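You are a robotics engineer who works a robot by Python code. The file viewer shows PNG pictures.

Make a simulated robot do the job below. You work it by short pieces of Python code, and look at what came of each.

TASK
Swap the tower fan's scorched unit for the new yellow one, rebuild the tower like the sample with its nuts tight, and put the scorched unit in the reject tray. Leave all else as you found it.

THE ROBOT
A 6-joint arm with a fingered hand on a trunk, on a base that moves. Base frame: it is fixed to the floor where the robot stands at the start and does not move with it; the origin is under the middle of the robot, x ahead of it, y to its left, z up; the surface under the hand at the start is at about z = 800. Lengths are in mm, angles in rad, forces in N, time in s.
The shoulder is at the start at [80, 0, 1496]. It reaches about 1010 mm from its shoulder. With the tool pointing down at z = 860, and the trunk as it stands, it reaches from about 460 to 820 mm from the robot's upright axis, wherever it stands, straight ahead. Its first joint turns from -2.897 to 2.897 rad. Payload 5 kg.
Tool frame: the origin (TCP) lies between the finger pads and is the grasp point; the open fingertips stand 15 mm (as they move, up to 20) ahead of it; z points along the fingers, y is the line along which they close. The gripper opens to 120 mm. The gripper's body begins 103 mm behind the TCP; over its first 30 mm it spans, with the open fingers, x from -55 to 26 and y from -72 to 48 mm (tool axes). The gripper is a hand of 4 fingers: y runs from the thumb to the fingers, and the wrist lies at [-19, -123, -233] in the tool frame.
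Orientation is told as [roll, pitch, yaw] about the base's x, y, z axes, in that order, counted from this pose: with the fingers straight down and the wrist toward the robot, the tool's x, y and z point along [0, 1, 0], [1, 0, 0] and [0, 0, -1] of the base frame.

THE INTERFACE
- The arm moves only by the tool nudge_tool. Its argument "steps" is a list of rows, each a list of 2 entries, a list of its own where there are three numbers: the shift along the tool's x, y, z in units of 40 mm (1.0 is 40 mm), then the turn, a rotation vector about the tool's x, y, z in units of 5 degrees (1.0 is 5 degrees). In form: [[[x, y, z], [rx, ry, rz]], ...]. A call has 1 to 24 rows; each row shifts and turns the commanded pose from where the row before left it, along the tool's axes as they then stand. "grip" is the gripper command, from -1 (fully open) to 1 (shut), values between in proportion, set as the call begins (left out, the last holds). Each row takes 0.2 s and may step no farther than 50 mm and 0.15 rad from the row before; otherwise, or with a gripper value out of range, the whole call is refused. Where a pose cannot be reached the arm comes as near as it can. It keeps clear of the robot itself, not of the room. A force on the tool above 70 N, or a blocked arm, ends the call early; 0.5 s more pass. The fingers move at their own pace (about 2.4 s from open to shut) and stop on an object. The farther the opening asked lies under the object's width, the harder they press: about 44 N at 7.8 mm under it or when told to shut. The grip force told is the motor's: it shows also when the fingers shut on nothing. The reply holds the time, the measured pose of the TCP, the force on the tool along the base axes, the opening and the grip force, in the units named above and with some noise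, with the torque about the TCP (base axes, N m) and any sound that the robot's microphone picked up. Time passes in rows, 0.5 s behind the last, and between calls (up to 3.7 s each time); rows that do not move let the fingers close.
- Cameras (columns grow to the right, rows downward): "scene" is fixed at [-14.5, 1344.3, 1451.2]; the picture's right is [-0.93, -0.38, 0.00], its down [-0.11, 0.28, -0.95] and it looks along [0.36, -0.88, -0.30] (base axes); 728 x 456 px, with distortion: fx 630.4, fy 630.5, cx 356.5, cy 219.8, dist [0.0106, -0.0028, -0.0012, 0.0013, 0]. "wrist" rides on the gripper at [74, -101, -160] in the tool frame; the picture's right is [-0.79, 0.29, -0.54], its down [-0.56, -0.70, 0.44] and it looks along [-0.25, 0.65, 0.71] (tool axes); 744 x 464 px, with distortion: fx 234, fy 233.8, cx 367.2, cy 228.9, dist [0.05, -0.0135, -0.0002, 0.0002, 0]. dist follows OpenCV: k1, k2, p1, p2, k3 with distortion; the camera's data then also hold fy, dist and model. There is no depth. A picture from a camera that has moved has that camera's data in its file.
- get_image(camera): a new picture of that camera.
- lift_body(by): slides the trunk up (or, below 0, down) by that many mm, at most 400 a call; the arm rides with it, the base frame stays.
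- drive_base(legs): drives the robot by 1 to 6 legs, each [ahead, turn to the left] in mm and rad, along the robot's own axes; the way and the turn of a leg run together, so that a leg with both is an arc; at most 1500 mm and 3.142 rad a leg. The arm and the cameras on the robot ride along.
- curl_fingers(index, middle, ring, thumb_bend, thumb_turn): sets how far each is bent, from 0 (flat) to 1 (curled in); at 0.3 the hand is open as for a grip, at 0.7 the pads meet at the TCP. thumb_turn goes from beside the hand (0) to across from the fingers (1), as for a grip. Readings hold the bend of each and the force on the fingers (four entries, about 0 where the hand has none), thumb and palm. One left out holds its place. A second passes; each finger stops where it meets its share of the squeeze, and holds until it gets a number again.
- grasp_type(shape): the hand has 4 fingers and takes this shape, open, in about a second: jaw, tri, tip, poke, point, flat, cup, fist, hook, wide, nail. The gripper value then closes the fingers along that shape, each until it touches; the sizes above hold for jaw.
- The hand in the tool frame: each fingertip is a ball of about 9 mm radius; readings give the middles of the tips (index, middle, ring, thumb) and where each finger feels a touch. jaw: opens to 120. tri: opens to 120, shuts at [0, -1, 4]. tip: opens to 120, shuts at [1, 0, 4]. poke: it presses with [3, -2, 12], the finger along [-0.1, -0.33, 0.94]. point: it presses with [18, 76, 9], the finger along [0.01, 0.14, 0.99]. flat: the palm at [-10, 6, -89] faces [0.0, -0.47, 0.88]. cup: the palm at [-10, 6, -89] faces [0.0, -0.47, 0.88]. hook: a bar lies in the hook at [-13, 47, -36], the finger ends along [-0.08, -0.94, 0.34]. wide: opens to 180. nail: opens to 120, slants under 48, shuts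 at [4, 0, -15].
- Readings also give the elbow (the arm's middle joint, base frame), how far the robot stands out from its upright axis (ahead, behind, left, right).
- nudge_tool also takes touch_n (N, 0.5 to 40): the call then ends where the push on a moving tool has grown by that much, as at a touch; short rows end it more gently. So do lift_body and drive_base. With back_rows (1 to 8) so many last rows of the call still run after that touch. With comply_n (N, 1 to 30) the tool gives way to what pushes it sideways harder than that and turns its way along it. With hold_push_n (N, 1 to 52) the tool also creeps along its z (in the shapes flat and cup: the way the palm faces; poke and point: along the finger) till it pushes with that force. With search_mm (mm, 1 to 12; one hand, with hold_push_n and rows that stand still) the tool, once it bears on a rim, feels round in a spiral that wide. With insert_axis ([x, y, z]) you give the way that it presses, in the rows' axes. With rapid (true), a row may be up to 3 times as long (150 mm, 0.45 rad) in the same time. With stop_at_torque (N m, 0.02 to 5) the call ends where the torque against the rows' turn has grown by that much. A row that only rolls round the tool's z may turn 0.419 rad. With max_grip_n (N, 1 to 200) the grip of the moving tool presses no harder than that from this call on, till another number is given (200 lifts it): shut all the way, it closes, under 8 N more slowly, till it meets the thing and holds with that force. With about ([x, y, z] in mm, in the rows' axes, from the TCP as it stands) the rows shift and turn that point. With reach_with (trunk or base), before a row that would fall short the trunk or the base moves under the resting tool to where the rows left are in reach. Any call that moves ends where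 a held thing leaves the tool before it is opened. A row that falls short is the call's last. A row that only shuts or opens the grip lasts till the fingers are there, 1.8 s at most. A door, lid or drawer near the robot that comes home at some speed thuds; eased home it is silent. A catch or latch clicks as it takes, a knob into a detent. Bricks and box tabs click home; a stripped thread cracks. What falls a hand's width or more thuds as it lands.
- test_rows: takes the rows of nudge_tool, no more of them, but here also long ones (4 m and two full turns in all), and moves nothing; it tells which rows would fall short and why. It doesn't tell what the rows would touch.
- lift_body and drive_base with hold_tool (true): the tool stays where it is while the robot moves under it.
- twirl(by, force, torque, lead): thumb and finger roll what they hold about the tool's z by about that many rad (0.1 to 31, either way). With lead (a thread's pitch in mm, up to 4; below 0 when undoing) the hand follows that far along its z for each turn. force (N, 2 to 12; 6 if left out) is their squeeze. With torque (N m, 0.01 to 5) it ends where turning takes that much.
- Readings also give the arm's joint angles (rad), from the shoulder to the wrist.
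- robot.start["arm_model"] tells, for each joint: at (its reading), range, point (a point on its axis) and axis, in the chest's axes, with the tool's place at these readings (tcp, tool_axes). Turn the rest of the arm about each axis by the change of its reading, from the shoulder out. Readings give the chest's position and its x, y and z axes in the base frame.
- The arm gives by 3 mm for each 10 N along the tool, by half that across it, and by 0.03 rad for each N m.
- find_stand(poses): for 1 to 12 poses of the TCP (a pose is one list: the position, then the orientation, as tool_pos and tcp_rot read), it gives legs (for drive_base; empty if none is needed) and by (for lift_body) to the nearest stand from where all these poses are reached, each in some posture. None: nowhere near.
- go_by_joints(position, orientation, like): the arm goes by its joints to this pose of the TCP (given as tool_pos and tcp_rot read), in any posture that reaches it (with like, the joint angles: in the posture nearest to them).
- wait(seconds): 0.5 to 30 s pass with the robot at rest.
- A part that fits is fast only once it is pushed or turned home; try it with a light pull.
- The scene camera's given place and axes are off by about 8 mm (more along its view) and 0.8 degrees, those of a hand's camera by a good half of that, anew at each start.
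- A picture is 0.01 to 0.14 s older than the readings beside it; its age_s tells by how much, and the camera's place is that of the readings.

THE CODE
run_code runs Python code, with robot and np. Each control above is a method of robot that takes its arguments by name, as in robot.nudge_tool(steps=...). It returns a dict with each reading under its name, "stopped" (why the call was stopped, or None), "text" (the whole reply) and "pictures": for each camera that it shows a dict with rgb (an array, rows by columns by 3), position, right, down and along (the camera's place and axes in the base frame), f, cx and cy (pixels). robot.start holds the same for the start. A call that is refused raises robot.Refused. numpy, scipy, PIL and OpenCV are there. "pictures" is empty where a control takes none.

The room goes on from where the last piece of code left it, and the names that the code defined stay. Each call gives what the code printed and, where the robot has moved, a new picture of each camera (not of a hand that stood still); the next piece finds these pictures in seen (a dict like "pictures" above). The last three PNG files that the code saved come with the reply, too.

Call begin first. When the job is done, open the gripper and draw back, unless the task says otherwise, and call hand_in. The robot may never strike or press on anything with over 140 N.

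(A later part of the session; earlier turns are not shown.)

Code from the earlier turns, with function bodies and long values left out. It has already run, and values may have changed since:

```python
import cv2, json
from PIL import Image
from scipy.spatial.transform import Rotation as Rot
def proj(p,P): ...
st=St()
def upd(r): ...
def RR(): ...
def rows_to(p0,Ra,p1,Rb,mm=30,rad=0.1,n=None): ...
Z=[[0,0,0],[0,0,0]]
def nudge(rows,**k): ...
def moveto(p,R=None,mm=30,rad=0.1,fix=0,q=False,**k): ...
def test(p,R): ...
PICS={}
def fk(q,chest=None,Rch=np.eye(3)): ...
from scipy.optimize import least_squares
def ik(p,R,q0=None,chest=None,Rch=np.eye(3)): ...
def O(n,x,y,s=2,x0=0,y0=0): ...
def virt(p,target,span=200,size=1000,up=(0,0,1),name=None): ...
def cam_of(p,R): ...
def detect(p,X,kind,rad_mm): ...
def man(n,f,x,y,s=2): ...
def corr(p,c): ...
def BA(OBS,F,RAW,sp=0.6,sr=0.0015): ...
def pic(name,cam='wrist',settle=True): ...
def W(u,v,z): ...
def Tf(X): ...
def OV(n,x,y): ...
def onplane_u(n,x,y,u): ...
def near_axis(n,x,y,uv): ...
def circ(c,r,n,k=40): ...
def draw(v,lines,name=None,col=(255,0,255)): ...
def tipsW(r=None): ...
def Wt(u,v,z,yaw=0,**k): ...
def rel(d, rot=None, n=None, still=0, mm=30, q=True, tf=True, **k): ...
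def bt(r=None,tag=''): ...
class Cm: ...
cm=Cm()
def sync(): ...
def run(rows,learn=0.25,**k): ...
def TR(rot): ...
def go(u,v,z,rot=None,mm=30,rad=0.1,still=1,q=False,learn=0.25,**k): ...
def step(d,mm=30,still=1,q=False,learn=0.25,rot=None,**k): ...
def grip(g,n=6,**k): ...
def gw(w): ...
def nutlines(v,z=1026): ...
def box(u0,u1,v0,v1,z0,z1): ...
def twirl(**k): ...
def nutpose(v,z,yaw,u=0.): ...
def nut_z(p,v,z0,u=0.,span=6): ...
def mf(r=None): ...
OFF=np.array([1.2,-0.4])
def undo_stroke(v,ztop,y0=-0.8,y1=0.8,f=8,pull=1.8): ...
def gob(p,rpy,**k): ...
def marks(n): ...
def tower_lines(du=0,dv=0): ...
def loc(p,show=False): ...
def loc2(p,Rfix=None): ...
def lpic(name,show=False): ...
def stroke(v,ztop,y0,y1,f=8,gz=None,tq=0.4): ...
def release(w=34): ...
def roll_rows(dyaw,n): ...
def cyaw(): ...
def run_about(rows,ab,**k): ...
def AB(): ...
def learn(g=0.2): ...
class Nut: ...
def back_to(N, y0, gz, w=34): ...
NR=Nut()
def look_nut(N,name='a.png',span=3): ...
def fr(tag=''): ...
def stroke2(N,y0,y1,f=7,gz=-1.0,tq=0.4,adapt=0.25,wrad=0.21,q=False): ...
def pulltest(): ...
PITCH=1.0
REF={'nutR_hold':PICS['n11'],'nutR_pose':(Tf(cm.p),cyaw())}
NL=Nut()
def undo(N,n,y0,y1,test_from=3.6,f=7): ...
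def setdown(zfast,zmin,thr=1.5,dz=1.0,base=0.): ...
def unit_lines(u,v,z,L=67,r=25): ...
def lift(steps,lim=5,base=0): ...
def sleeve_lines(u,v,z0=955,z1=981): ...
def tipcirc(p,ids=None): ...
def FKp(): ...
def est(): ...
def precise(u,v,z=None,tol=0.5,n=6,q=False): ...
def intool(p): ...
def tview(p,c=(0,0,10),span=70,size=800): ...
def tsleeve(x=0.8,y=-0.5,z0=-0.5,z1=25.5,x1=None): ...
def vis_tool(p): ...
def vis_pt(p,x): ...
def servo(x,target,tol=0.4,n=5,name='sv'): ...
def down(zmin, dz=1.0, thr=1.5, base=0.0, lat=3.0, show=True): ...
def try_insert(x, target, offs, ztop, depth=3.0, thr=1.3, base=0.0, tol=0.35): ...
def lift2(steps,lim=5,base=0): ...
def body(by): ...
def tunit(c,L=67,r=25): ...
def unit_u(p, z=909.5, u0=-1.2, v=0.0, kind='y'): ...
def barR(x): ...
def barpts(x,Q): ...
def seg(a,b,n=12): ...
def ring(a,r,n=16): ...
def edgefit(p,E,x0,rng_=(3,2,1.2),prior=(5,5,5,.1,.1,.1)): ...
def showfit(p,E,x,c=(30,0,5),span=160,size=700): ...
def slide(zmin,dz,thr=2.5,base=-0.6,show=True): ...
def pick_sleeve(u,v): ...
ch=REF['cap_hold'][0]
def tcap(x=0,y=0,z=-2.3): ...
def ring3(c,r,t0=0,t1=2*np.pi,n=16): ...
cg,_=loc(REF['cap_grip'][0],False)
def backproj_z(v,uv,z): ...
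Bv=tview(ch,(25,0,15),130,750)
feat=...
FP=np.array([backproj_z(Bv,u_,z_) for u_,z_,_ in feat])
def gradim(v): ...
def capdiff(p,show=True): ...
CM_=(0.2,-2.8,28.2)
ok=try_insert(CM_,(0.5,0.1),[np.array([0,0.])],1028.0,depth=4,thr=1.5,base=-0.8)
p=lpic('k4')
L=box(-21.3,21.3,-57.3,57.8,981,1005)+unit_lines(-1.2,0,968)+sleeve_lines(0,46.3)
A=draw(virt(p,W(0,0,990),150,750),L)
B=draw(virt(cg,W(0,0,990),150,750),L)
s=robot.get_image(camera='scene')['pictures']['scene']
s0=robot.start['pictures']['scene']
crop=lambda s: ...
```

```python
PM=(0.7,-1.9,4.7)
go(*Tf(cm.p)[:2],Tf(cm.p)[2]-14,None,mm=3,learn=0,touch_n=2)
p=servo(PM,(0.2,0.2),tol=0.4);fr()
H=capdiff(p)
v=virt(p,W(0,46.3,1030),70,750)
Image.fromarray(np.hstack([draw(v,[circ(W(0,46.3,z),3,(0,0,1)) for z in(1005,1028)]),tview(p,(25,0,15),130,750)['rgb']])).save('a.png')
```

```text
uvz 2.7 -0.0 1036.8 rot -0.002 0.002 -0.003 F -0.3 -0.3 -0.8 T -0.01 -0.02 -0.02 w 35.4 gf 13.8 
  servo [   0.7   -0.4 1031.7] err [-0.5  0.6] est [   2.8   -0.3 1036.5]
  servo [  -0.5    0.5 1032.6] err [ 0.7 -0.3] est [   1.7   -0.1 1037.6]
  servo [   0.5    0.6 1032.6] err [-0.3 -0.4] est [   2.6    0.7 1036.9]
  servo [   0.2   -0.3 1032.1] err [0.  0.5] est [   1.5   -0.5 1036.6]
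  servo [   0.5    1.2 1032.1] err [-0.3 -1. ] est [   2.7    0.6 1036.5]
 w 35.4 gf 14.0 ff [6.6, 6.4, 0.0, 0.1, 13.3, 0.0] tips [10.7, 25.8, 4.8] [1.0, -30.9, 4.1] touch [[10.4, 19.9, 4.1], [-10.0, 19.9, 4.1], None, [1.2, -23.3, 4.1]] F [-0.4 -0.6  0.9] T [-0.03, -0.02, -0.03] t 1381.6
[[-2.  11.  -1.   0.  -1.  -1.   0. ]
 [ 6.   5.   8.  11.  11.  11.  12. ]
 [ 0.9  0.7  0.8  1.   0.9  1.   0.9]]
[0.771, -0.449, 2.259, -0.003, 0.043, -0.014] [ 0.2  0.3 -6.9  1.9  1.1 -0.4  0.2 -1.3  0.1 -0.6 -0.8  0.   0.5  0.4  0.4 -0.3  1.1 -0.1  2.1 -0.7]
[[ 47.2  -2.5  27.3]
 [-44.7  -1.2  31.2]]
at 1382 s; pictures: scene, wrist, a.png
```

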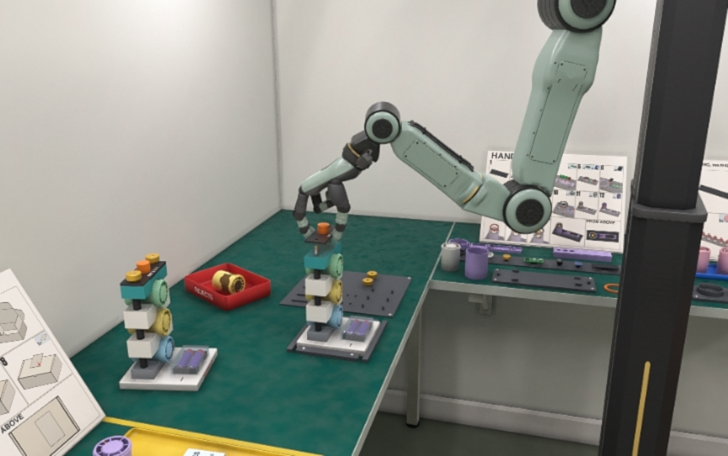

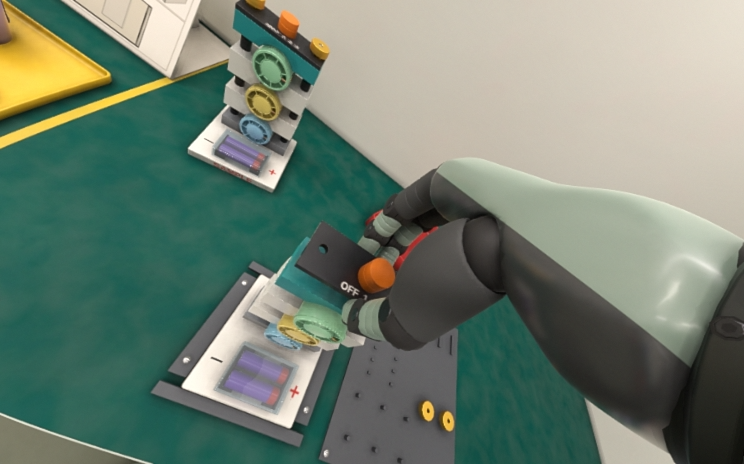

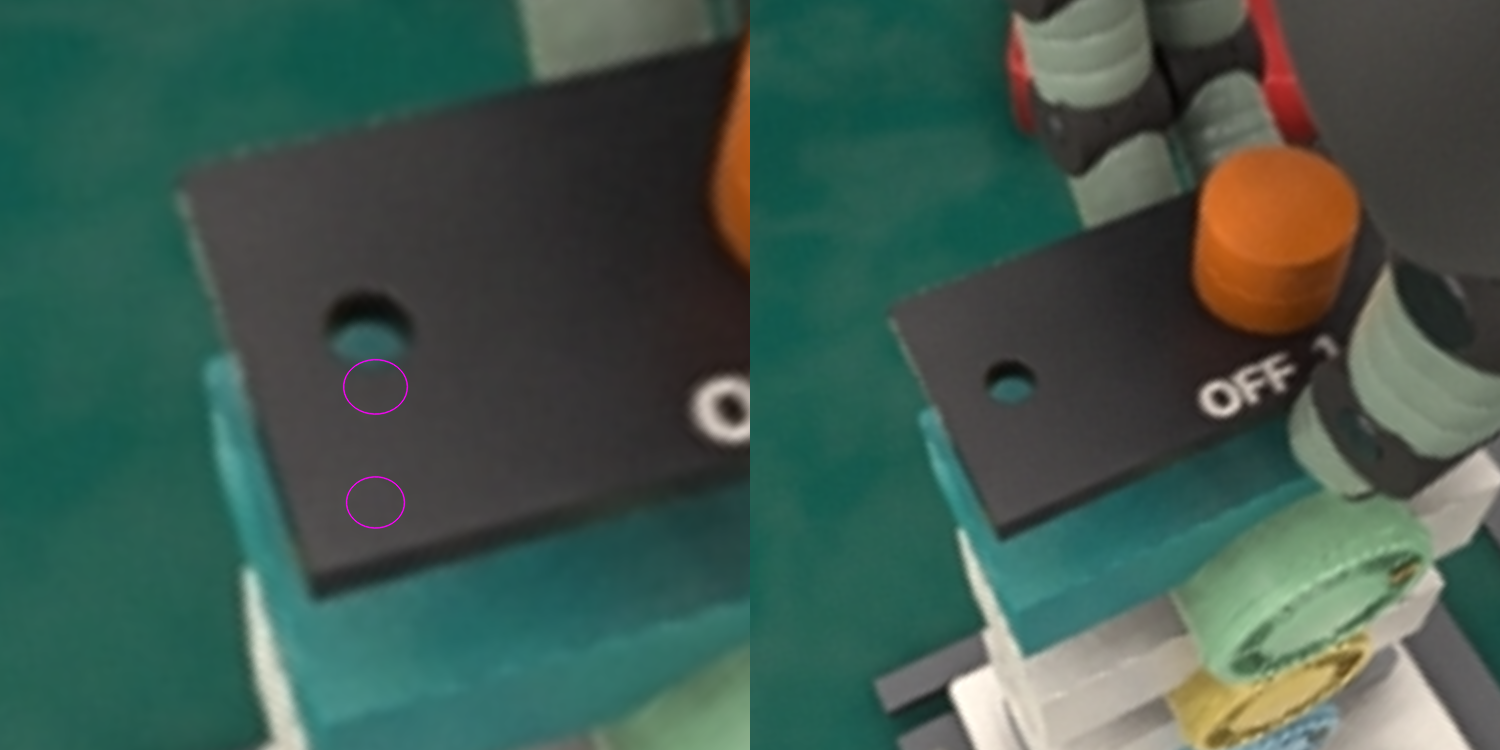

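```python
step([-0.1,-0.6,0],q=True,learn=0)
ok=down(Tf(cm.p)[2]-9,1.0,thr=1.2,base=-0.2);fr()
p=lpic('k5');print(vis_pt(p,PM))
v=virt(p,W(0,46.3,1030),70,750)
Image.fromarray(np.hstack([draw(v,[circ(W(0,46.3,z),3,(0,0,1)) for z in(1005,1028)]),tview(p,(25,0,15),130,750)['rgb']])).save('a.png')
```

```text
cmd z 1035.2 est [   2.5   -1.  1037.2] F [ 0.   0.2 -0.1] T [2. 2. 0.] w 35.4
   cmd z 1034.2 est [   1.2   -1.8 1034.5] F [ 0.1  0.1 -0.7] T [1. 2. 2.] w 35.4
   cmd z 1033.2 est [   1.8   -1.  1034.5] F [ 0.2 -0.2 -0.1] T [-1.  0. -2.] w 35.4
   cmd z 1032.2 est [   1.8   -0.5 1032.5] F [-0.1  0.4 -0. ] T [ 1. -1. -1.] w 35.4
   cmd z 1031.2 est [   1.8   -0.5 1032.5] F [ 0.5  0.1 -0.2] T [-2.  0.  3.] w 35.4
   cmd z 1030.2 est [   3.1   -0.8 1030.7] F [ 0.2 -0.3 -0.1] T [1. 2. 2.] w 35.4
   cmd z 1029.2 est [   2.5   -0.5 1029.5] F [-0.3 -0.2 -0.3] T [-1.  2.  1.] w 35.4
   cmd z 1028.2 est [   1.6   -0.4 1029.2] F [-0.  -0.5 -0.1] T [ 0.  3. -7.] w 35.4
   cmd z 1027.2 est [   1.8    0.3 1027.9] F [ 0.6  0.1 -0.5] T [-0. -2.  3.] w 35.4
 w 35.4 gf 14.1 ff [6.6, 6.7, 0.0, 0.0, 13.5, 0.0] tips [10.7, 25.8, 4.8] [1.0, -30.9, 4.1] touch [[11.6, 19.8, 3.9], [-11.1, 19.8, 4.3], None, [1.4, -24.7, 2.7]] F [ 0.6  0.1 -0.5] T [0.0, -0.02, 0.03] t 1388.4
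[  -0.1    0.4 1023.4]
at 1389 s; pictures: scene, wrist, a.png
```

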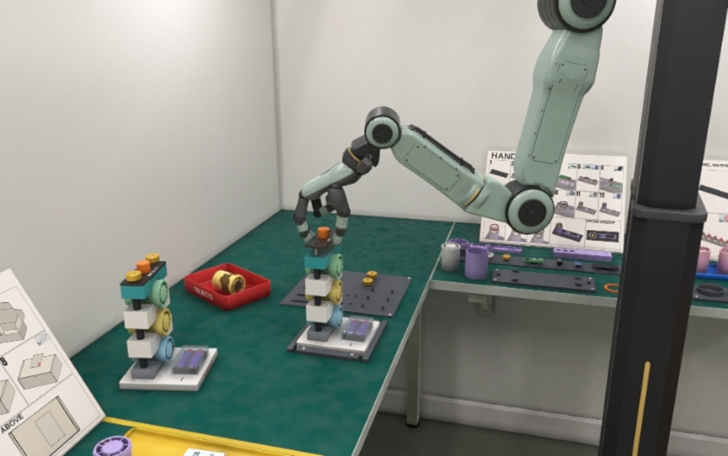

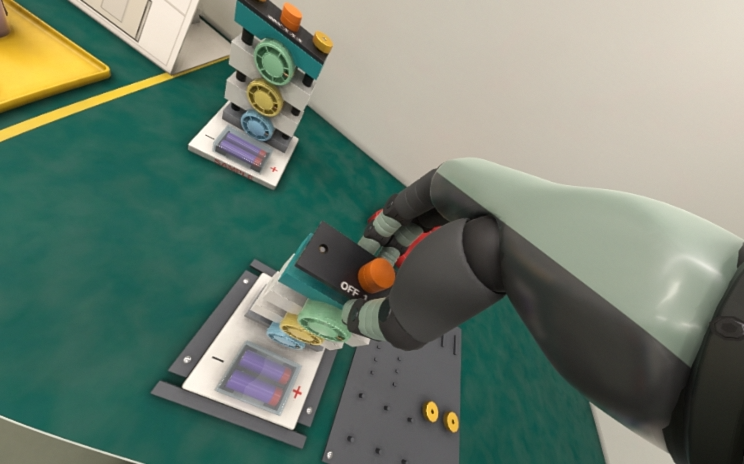

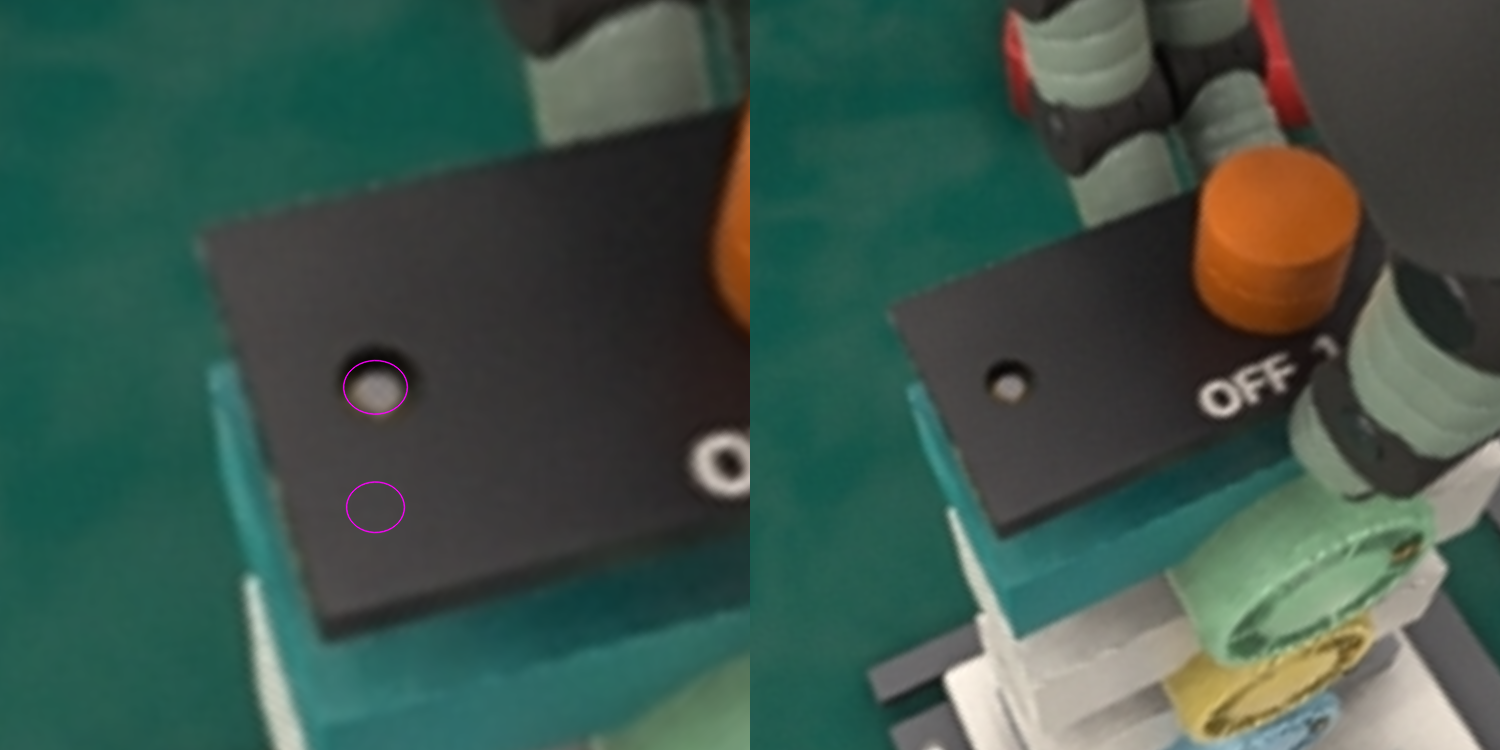

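```python
ok=slide(1016,2.5,thr=1.5,base=-0.2)
if ok: ok=slide(1006,1.0,thr=1.8,base=-0.2)
fr()
p=lpic('k6');print(vis_pt(p,PM))
L=box(-21.3,21.3,-57.3,57.8,981,1010.3)
Image.fromarray(np.hstack([draw(virt(p,W(0,10,1000),130,750),L),draw(virt(cg,W(0,10,1000),130,750),L)])).save('a.png')
```

```text
cmd [   2.    -1.1 1024.7] est [   1.5   -0.2 1026.2] F [ 1.2 -0.2 -0.2] T [ 1. -0.  0.] w 35.5
   cmd [   2.4   -1.1 1022.2] est [   0.6   -0.5 1022.7] F [0.6 0.3 0. ] T [2. 3. 1.] w 35.5
   cmd [   2.4   -1.1 1019.7] est [   2.    -0.6 1020.9] F [-0.5 -0.2 -0.5] T [3. 1. 1.] w 35.5
   cmd [   2.4   -1.1 1017.2] est [   1.7   -0.7 1018.2] F [ 0.2  0.3 -0.7] T [0. 0. 2.] w 35.5
   cmd [   2.4   -1.1 1016. ] est [   1.6   -0.9 1016.7] F [1.3 0.3 0.2] T [-2.  5.  0.] w 35.2
   cmd [   2.8   -1.1 1015. ] est [   1.5   -0.9 1016.6] F [ 0.3 -0.  -0.2] T [ 2.  5. -1.] w 35.2
   cmd [   2.8   -1.1 1014. ] est [   3.4   -0.4 1016.3] F [-0.4  0.2 -0.4] T [ 0.  2. -1.] w 35.2
   cmd [   2.8   -1.1 1013. ] est [   2.7   -0.5 1014.8] F [-0.2 -0.2 -0.2] T [1. 1. 1.] w 35.2
   cmd [   2.8   -1.1 1012. ] est [   3.    -0.4 1014.5] F [-0.2  0.1 -0.5] T [1. 3. 0.] w 35.2
   cmd [   2.8   -1.1 1011. ] est [   2.8   -0.2 1012.9] F [0.6 1.1 0.1] T [ 3.  2. -3.] w 36.2
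   cmd [   2.8   -0.7 1010. ] est [   2.8    0.4 1012.6] F [-0.2  1.   0.2] T [ 1. -0. -2.] w 36.2
   cmd [   2.8   -0.4 1009. ] est [   3.2   -0.8 1011.6] F [0.3 0.2 0.6] T [ 3. -2.  1.] w 36.2
   cmd [   2.8   -0.4 1008. ] est [   2.9    0.7 1011.5] F [-0.3 -0.1  0.5] T [ 1. -0.  2.] w 36.2
   cmd [   2.8   -0.4 1007. ] est [   3.3    0.6 1010.5] F [-0.2  0.1  1.3] T [ 2. -2. -5.] w 35.7
   cmd [   2.8   -0.4 1006. ] est [   2.4    0.5 1008.9] F [ 0.8 -0.5  2.1] T [-4.  0. -1.] w 35.7
   contact 
 w 35.7 gf 14.1 ff [6.4, 6.4, 0.1, 0.0, 13.3, 0.0] tips [10.7, 25.8, 4.8] [0.2, -30.5, 3.6] touch [[10.6, 19.9, 2.9], [-11.8, 18.8, 3.5], None, [-0.5, -24.0, 3.5]] F [ 0.8 -0.5  2.1] T [-0.04, 0.0, -0.01] t 1402.8
[   0.2    0.4 1004.1]
at 1404 s; pictures: scene, wrist, a.png
```

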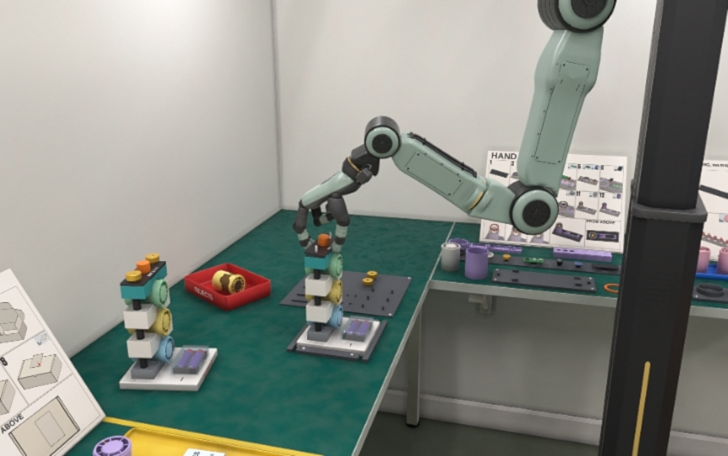

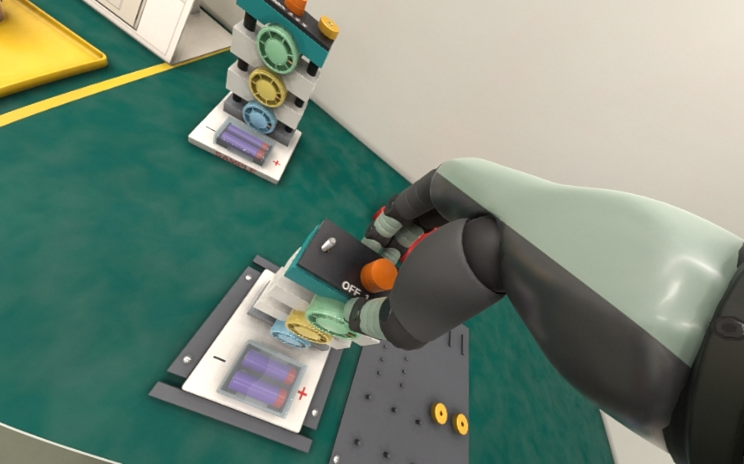

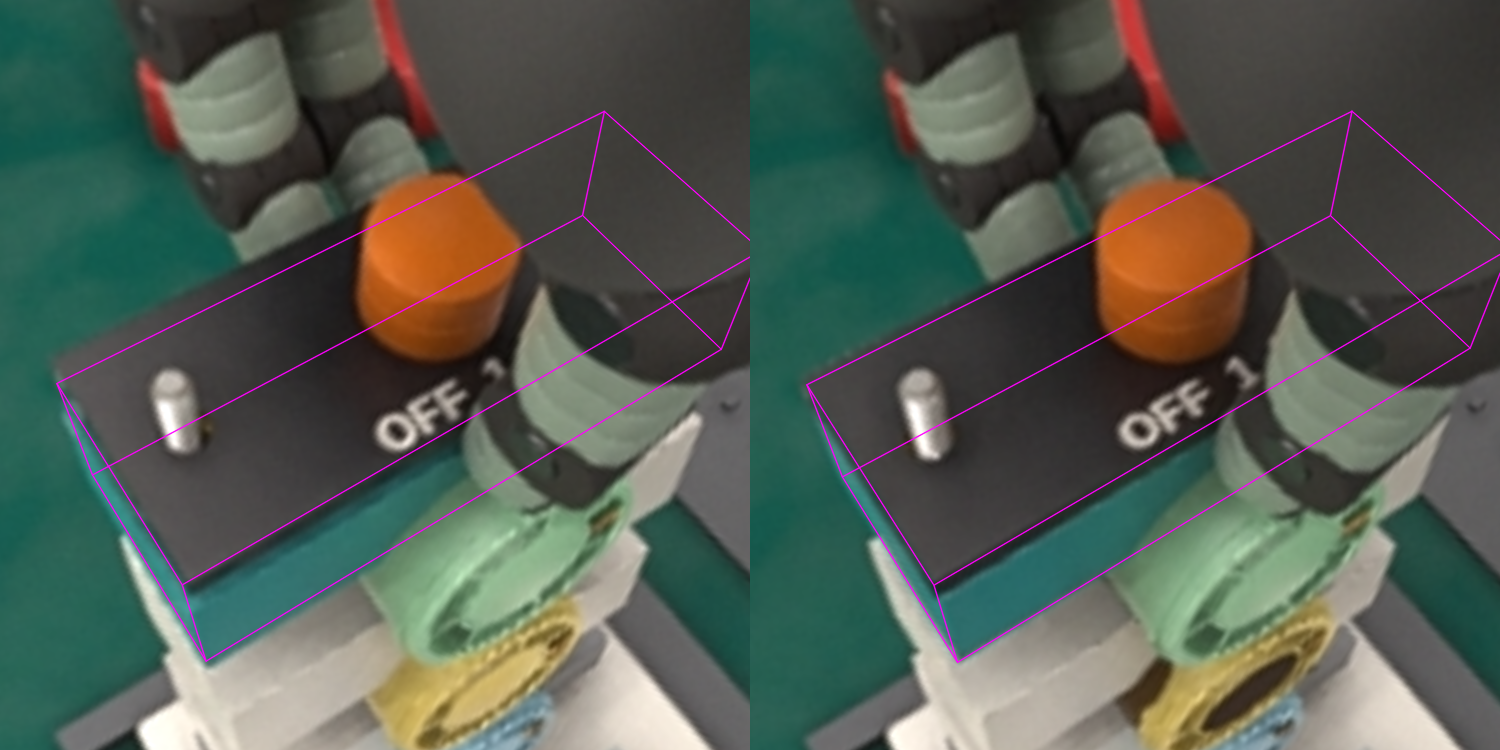

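```python
step([0,0,1.0],q=True,learn=0)
r=run([Z]*4,grip=gw(49),learn=0);fr();print([l for l in r['text'].split('\n') if 'sound' in l.lower() or 'heard' in l.lower()])
ok=lift([3,6,12,40],lim=2)
p=lpic('k7',True)
Image.fromarray(np.hstack([draw(virt(p,W(0,0,1000),150,750),L),draw(virt(cg,W(0,0,1000),150,750),L)])).save('a.png')
s=robot.get_image(camera='scene')['pictures']['scene']
Image.fromarray(np.hstack([crop(s),crop(s0)])).save('b.png')
```

```text
w 49.9 gf 0.1 ff [0.1, 0.1, 0.0, 0.0, 0.0, 0.1] tips [11.0, 33.4, 5.5] [0.0, -35.6, 2.8] touch None F [-0.   0.3  0.5] T [0.0, -0.03, 0.0] t 1406.5
[]
z 1010.0 [   2.    -0.  1011.2] F [-0.3 -0.1  0.1] T [3. 1. 1.] w 49.9 
z 1016.0 [   2.4    0.  1017.5] F [-0.1 -0.1 -0.1] T [ 3. -1. -1.] w 49.9 
z 1028.0 [   3.6    0.3 1030.1] F [-0.1  0.1 -0.1] T [2. 1. 1.] w 49.9 
z 1068.0 [   1.6   -1.1 1071. ] F [-0.1  0.2  0. ] T [-1.  0.  2.] w 49.9 
   loc n 6 d [ 0.6 -0.5  0.9] r [-0.4 -0.1  0.4]
at 1415 s; pictures: scene, wrist, a.png, b.png
```

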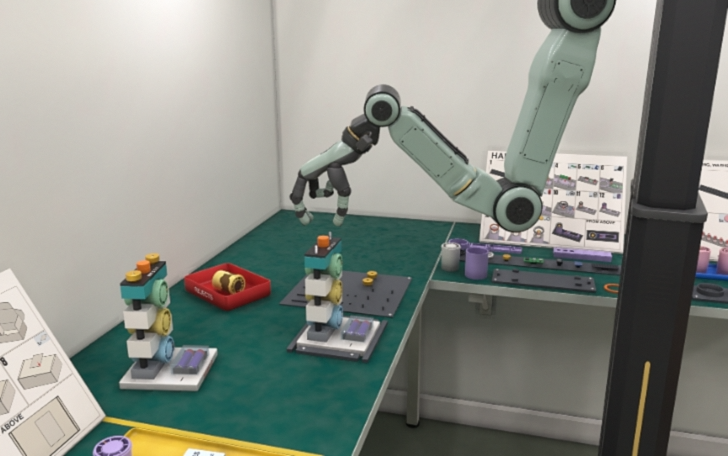

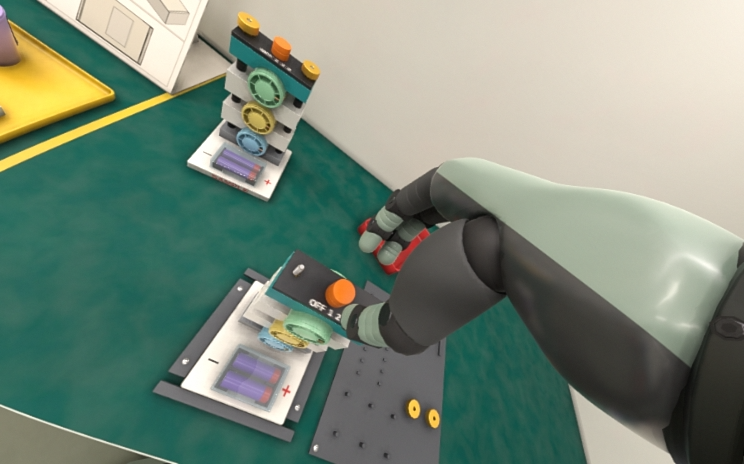

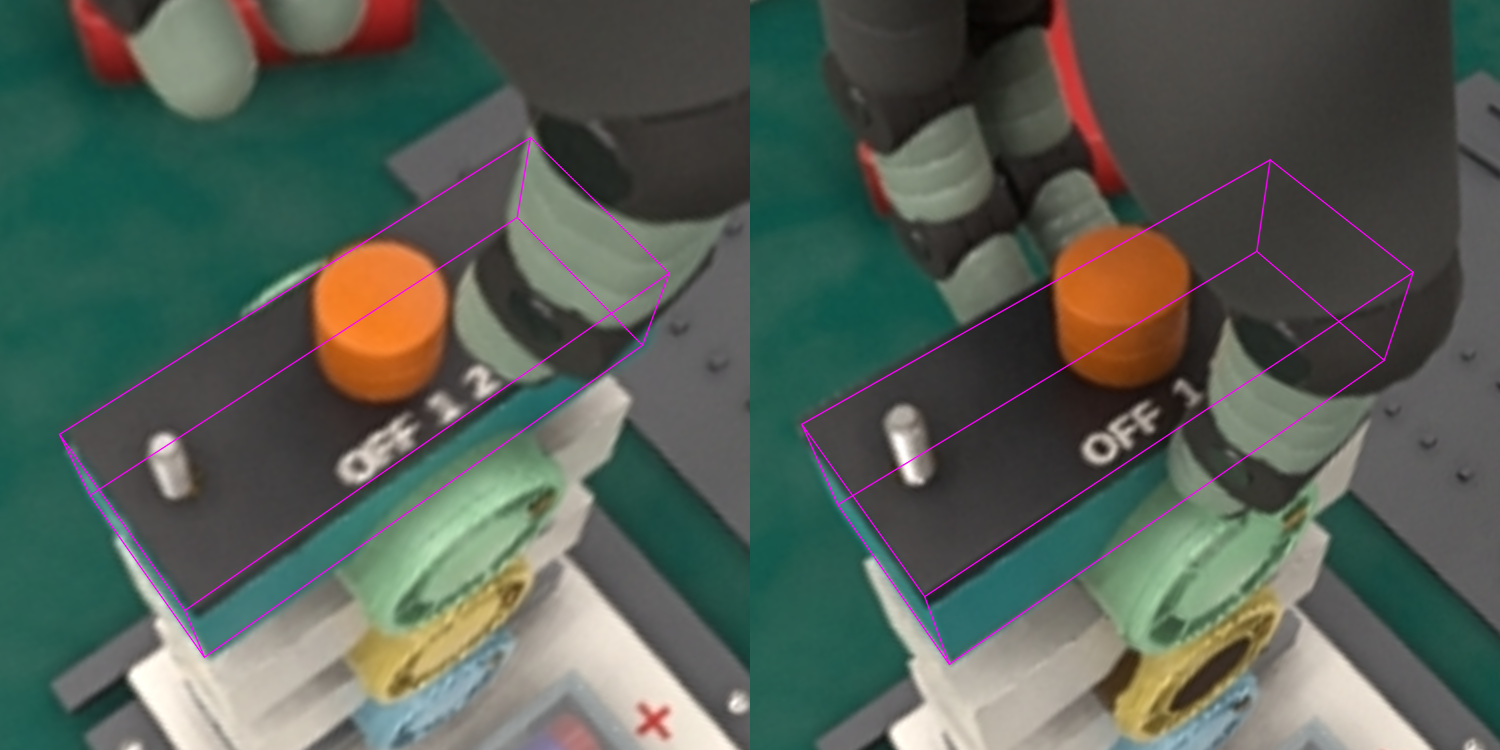

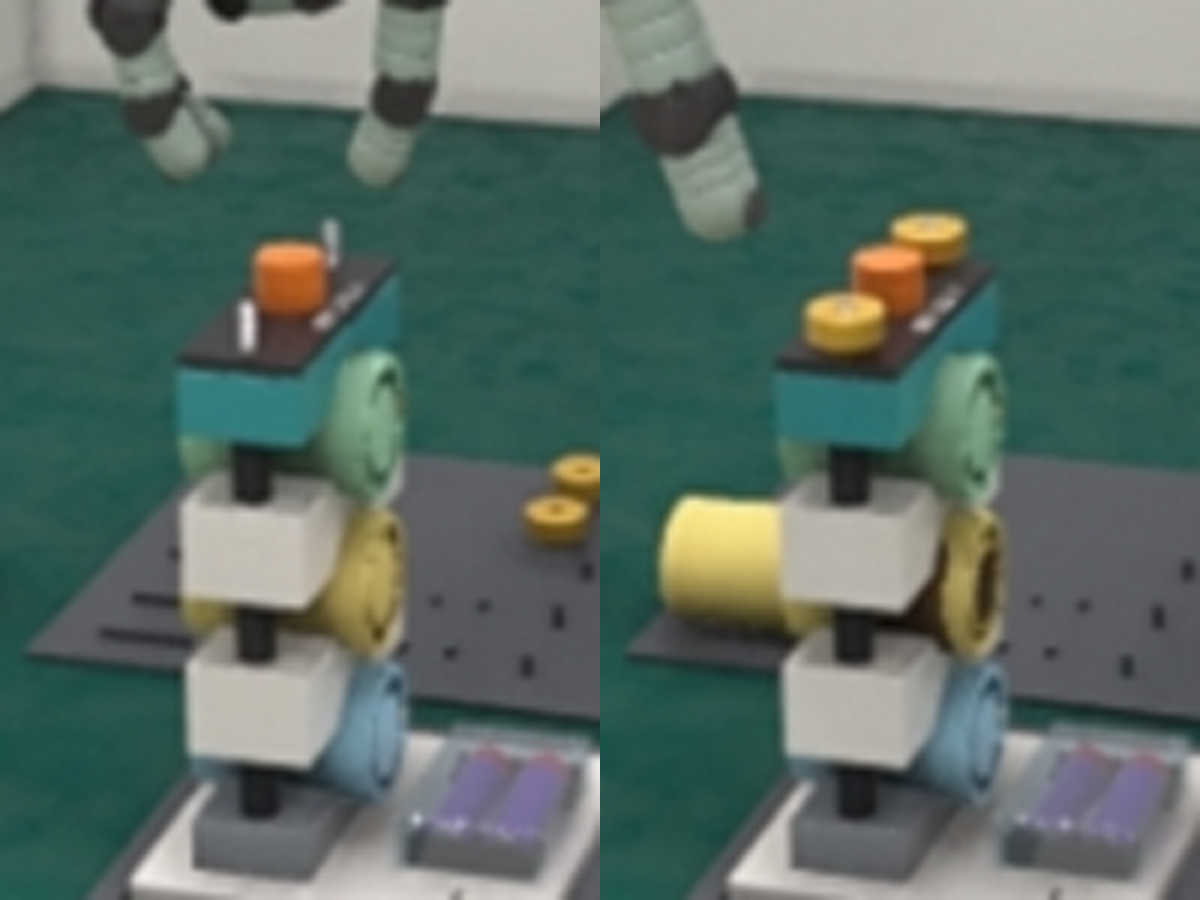

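```python
print(OFF,PITCH,vars(NR),vars(NL))
go(2,0,1075,(0,0,0),q=True)
go(-20,-340,1075,(0,0,0),mm=30,learn=0.1)
upd(robot.grasp_type(shape='tip'))
run([Z]*4,grip=gw(40),learn=0.1)
go(-20,-340,870,(0,0,0),mm=25,learn=0.25);fr()
precise(-19.5,-340,tol=0.7)
p=lpic('n1',True)
Ln=[circ(W(u_,v_,z),13.25,(0,0,1)) for u_,v_ in[(-20.3,-340),(-20.5,-290)] for z in(819.7,)]
draw(virt(p,W(-20,-320,815),130,900),Ln,'a.png')
```

```text
[ 1.2 -0.4] 1.0 {'u': np.float64(1.125333333395926), 'v': np.float64(-45.55527156021207), 'z': np.float64(1030.48211985083), 'turn': np.float64(27.299519149717867), 'v0': -45.8, 'fp': None, 'T': 0.03, 'F1': array([-1.5,  0.9, -0.2])} {'u': np.float64(0.7467102490684074), 'v': np.float64(47.4572577190367), 'z': np.float64(1030.1489973196979), 'turn': np.float64(26.068918998652762), 'v0': 45.8, 'T': 0.0, 'F1': array([ 0.1,  1.1, -0.1])}
 uvz -18.1 -338.7 1074.5 rot 0.004 0.000 -0.001 F -0.2 0.2 -0.4 T -0.04 -0.01 0.00 w 49.9 gf 0.1 
 uvz -20.1 -337.2 870.8 rot 0.004 0.001 -0.001 F 0.3 -0.1 -0.4 T 0.04 0.04 -0.01 w 38.7 gf 0.1 
 w 38.7 gf 0.1 ff [0.0, 0.0, 0.0, 0.0, 0.0, 0.1] tips [0.7, 28.3, 5.7] [-0.1, -29.8, 2.8] touch None F [ 0.3 -0.1 -0.4] T [0.04, 0.04, -0.01] t 1424.5
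precise 2 [ -19.1 -340.1  868.8] cmd [ -21.4 -340.4  870.2]
   loc n 1 d [ 0.   1.1 -0.4] r [0.2 0.  0. ]
at 1426 s; pictures: scene, wrist, a.png
```

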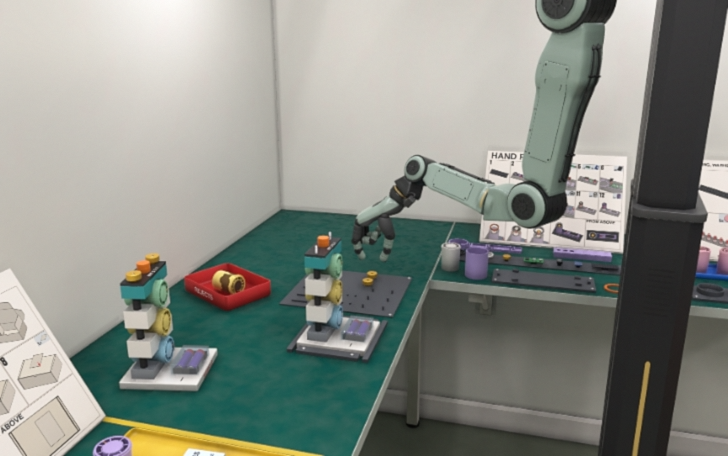

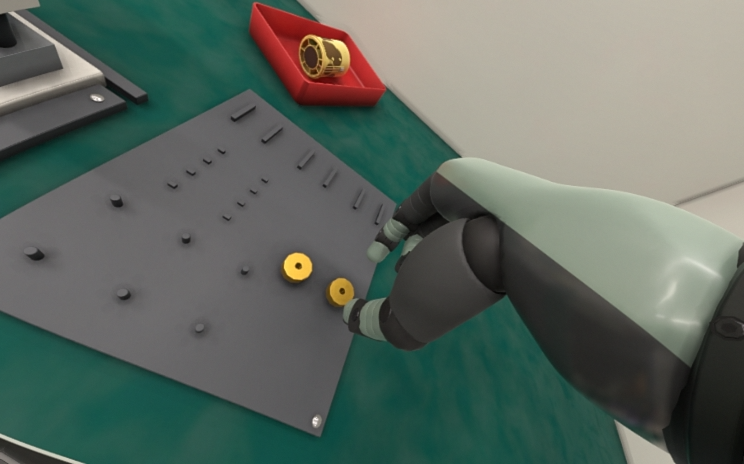

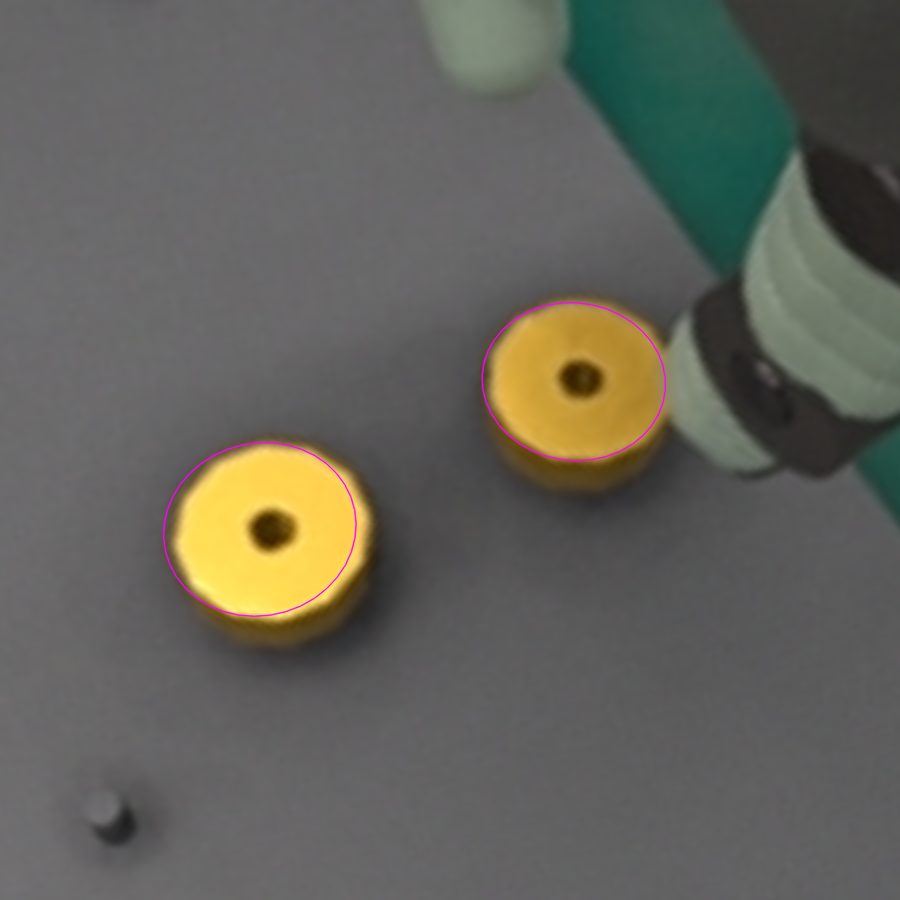

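```python
def nutc(p,z,u0,v0):
    # centre of the nut's hole on the plane z
    v=virt(p,W(u0,v0,z),40,400);im=v['rgb'].astype(float);Y=cv2.GaussianBlur(im[...,0],(0,0),4)
    yy,xx=np.mgrid[:400,:400];m=np.hypot(xx-200,yy-200)<75
    thr=(Y[m].min()+np.median(Y[m]))/2;w=np.clip(thr-Y,0,None)*m
    c=((w*xx).sum()/w.sum(),(w*yy).sum()/w.sum())
    return Tf(backproj_z(v,c,z))
def nut_in_tool(p,z=1.3):
    v=tview(p,(0.4,-1.2,z),40,400);im=v['rgb'].astype(float);Y=cv2.GaussianBlur(im[...,0],(0,0),4)
    yy,xx=np.mgrid[:400,:400];m=np.hypot(xx-200,yy-200)<55
    thr=(Y[m].min()+np.median(Y[m]))/2;w=np.clip(thr-Y,0,None)*m
    c=((w*xx).sum()/w.sum(),(w*yy).sum()/w.sum())
    return backproj_z(v,c,z)
def pick_nut(u,v):
    go(u+1.2,v-0.4,842,(0,0,0),mm=8,learn=0.2,q=True)
    p=lpic('n2');c=nutc(p,819.7,u,v);t=vis_pt(p,(0.4,-1.2,0));print('nut',c,'hand',t,'est',est())
    step([c[0]-t[0],c[1]-t[1],0],q=True,learn=0)
    r=step([0,0,823-est()[2]],mm=4,touch_n=2.5,learn=0)
    p=servo((0.4,-1.2,0),c[:2],tol=0.5)
    step([0,0,820.9-est()[2]],q=True,learn=0,still=2);print(est(),mf())
    r=run([Z]*6,grip=1,max_grip_n=7,learn=0);fr()
    return lift([3,5,12],lim=3)
print(nutc(p,819.7,-20.8,-340.7),nutc(p,819.7,-21.3,-291.3))
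pick_nut(-20.8,-340.7);fr()
p=lpic('n3');c=nut_in_tool(p);print(c)
g=REF['nutR_hold'];g=g[0] if isinstance(g,tuple) else g
print(nut_in_tool(g))
tn=lambda c:[circ(c,13.25,(0,0,1)),circ(np.array(c)+[0,0,10],13.25,(0,0,1)),circ(c,3.3,(0,0,1))]
Image.fromarray(np.hstack([draw(tview(p,(0,0,5),60,700),tn(c)),draw(tview(g,(0,0,5),60,700),tn(c))])).save('a.png')
```

```text
[ -20.7 -340.9  819.7] [ -21.7 -291.   819.7]
nut [ -20.3 -340.7  819.7] hand [ -19.9 -341.   843.4] est [ -17.5 -341.1  842.5]
 uvz -18.5 -340.4 821.7 rot 0.004 0.000 -0.001 F -0.2 0.5 0.2 T -0.01 -0.02 -0.01 w 38.7 gf 0.1 
  servo [ -19.8 -340.5  822.7] err [-0.5 -0.2] est [ -17.6 -340.8  822.1]
  servo [ -19.8 -340.5  822.8] err [-0.5 -0.2] est [ -17.6 -340.9  822.1]
  servo [ -19.8 -340.5  822.7] err [-0.5 -0.3] est [ -17.6 -340.9  822.1]
  servo [ -20.6 -341.8  822.9] err [0.3 1.1] est [ -17.9 -342.1  823.1]
  servo [ -20.7 -340.7  822.8] err [ 0.4 -0. ] est [ -17.6 -341.4  822.8]
[ -18.3 -341.5  820.1] [-0.7  0.2 -0. ]
 w 22.8 gf 7.0 ff [5.7, 0.0, 0.0, 0.0, 5.8, 0.0] tips [1.2, 19.6, 4.9] [0.1, -21.4, 2.6] touch [[1.4, 11.6, 4.5], None, None, [1.3, -13.2, 3.8]] F [-0.  0. -0.] T [-0.02, 0.05, 0.03] t 1437.2
z 823.8 [ -19.3 -339.9  822. ] F [-0.2 -0.  -0.2] T [ 2. -1.  0.] w 22.8 
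z 828.8 [ -17.9 -342.   828.2] F [-0.4  0.1 -0.6] T [-0. -1.  3.] w 22.8 
z 840.8 [ -19.7 -340.6  840.2] F [ 0.1 -0.3 -0.3] T [ 2. -1. -1.] w 22.8 
 w 22.8 gf 6.7 ff [5.7, 0.1, 0.0, 0.0, 5.8, 0.1] tips [1.2, 19.6, 4.9] [0.1, -21.4, 2.6] touch [[1.0, 11.8, 5.4], None, None, [1.3, -13.0, 2.9]] F [ 0.1 -0.3 -0.3] T [0.02, -0.01, -0.01] t 1441.1
[ 1.  -0.6  1.3]
[-1.3 -0.3  1.3]
at 1442 s; pictures: scene, wrist, a.png
```

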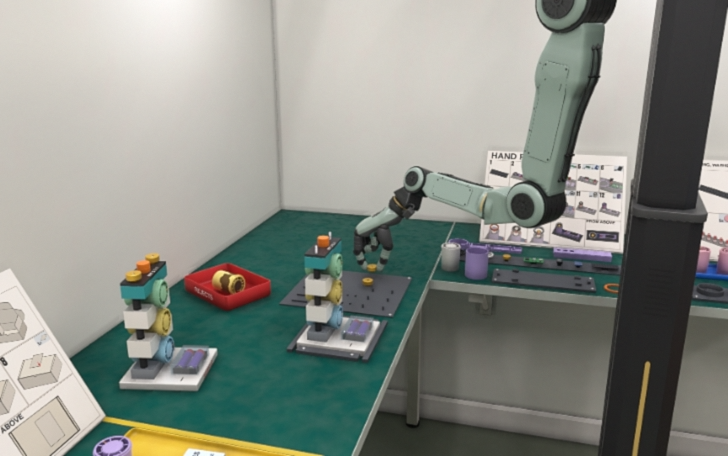

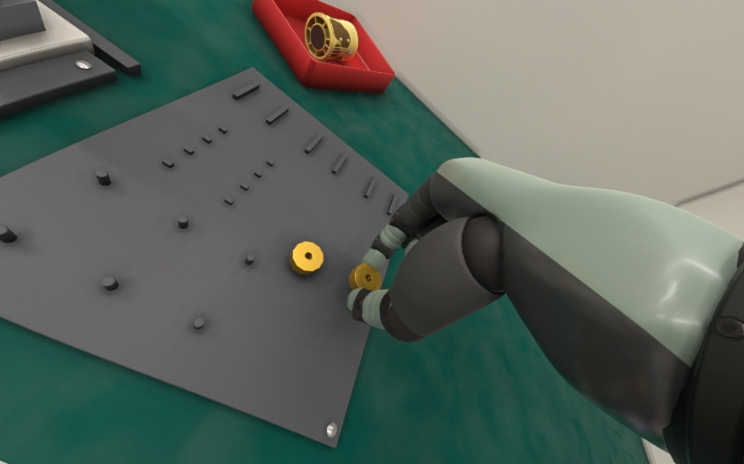

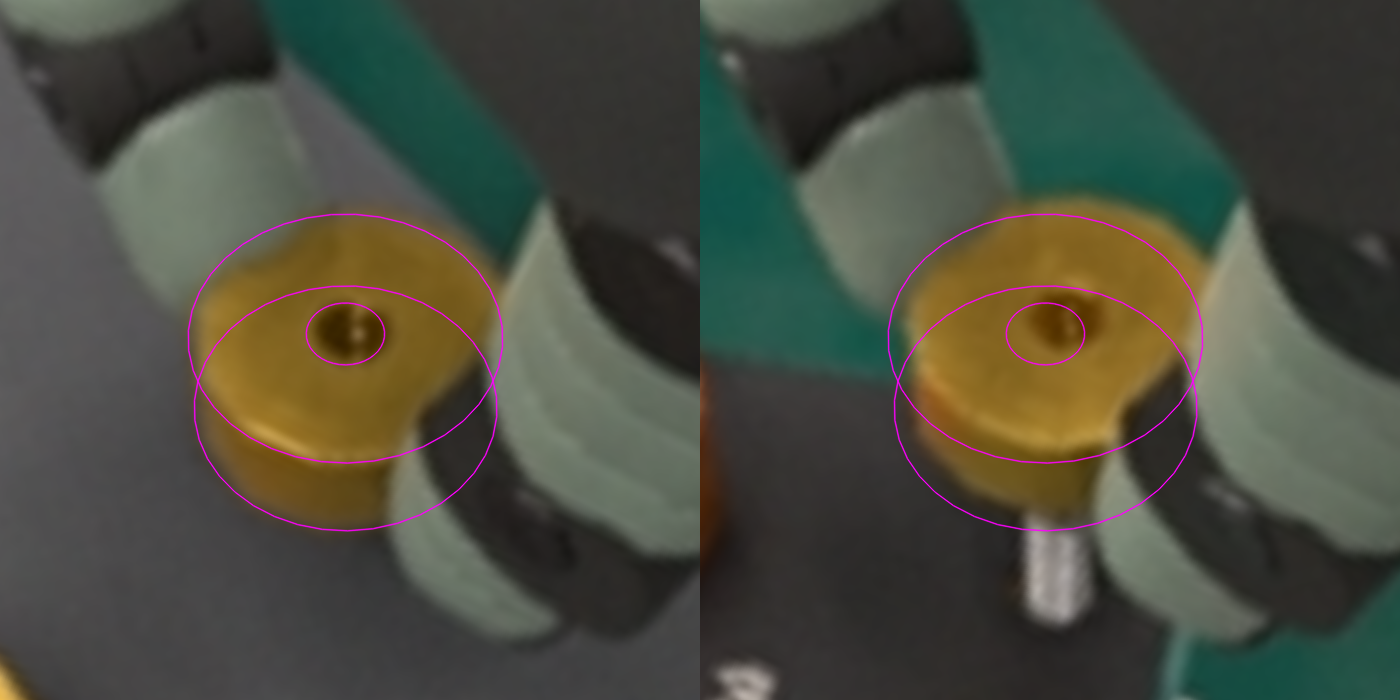

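```python
NB=(0.6,-0.8,16.9)
go(-19,-340,1070,(0,0,0),mm=22,learn=0.1)
go(1,-46.4,1070,(0,0,0),mm=22,learn=0.25)
go(1,-46.4,1051,(0,0,0),mm=4,learn=0.25,touch_n=2.5);fr()
p=servo(NB,(0,-45.8),tol=0.5);c=nut_in_tool(p);print(c)
v=virt(p,W(0,-45.8,1035),60,700)
Image.fromarray(np.hstack([draw(tview(p,(0,0,5),60,700),tn((0.6,-0.8,1.2))),draw(v,[circ(W(0,-45.8,z),3,(0,0,1)) for z in(1011,1028)])])).save('a.png')
```

```text
uvz -16.7 -339.5 1068.5 rot 0.002 0.000 -0.001 F -0.6 -0.0 -0.3 T 0.01 -0.01 0.04 w 22.8 gf 6.6 
 uvz 0.6 -45.9 1068.3 rot 0.002 0.001 -0.001 F -0.4 -0.3 -0.6 T 0.02 0.02 0.02 w 21.1 gf 6.8 
 uvz -1.0 -46.4 1050.7 rot 0.002 0.000 -0.001 F 1.2 0.4 -0.8 T 0.01 0.01 -0.04 w 21.1 gf 7.2 
 w 21.1 gf 7.2 ff [5.3, 0.0, 0.0, 0.0, 5.3, 0.1] tips [1.4, 17.5, 4.8] [1.0, -21.2, 2.9] touch [[0.2, 12.2, 4.5], None, None, [1.3, -13.2, 3.1]] F [ 1.2  0.4 -0.8] T [0.01, 0.01, -0.04] t 1449.2
  servo [  -1.   -45.5 1034.7] err [ 1.  -0.3] est [   0.1  -45.8 1051.1]
  servo [   0.4  -45.3 1035.1] err [-0.4 -0.5] est [   2.6  -46.1 1051.9]
  servo [   0.6  -45.8 1034.8] err [-0.6 -0. ] est [   2.9  -46.6 1051.4]
  servo [   0.7  -45.7 1035.5] err [-0.7 -0.1] est [   2.7  -46.6 1052. ]
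  servo [   0.   -46.3 1035.1] err [-0.   0.5] est [   1.9  -46.4 1051.9]
[ 0.9 -1.6  1.3]
at 1455 s; pictures: scene, wrist, a.png
```

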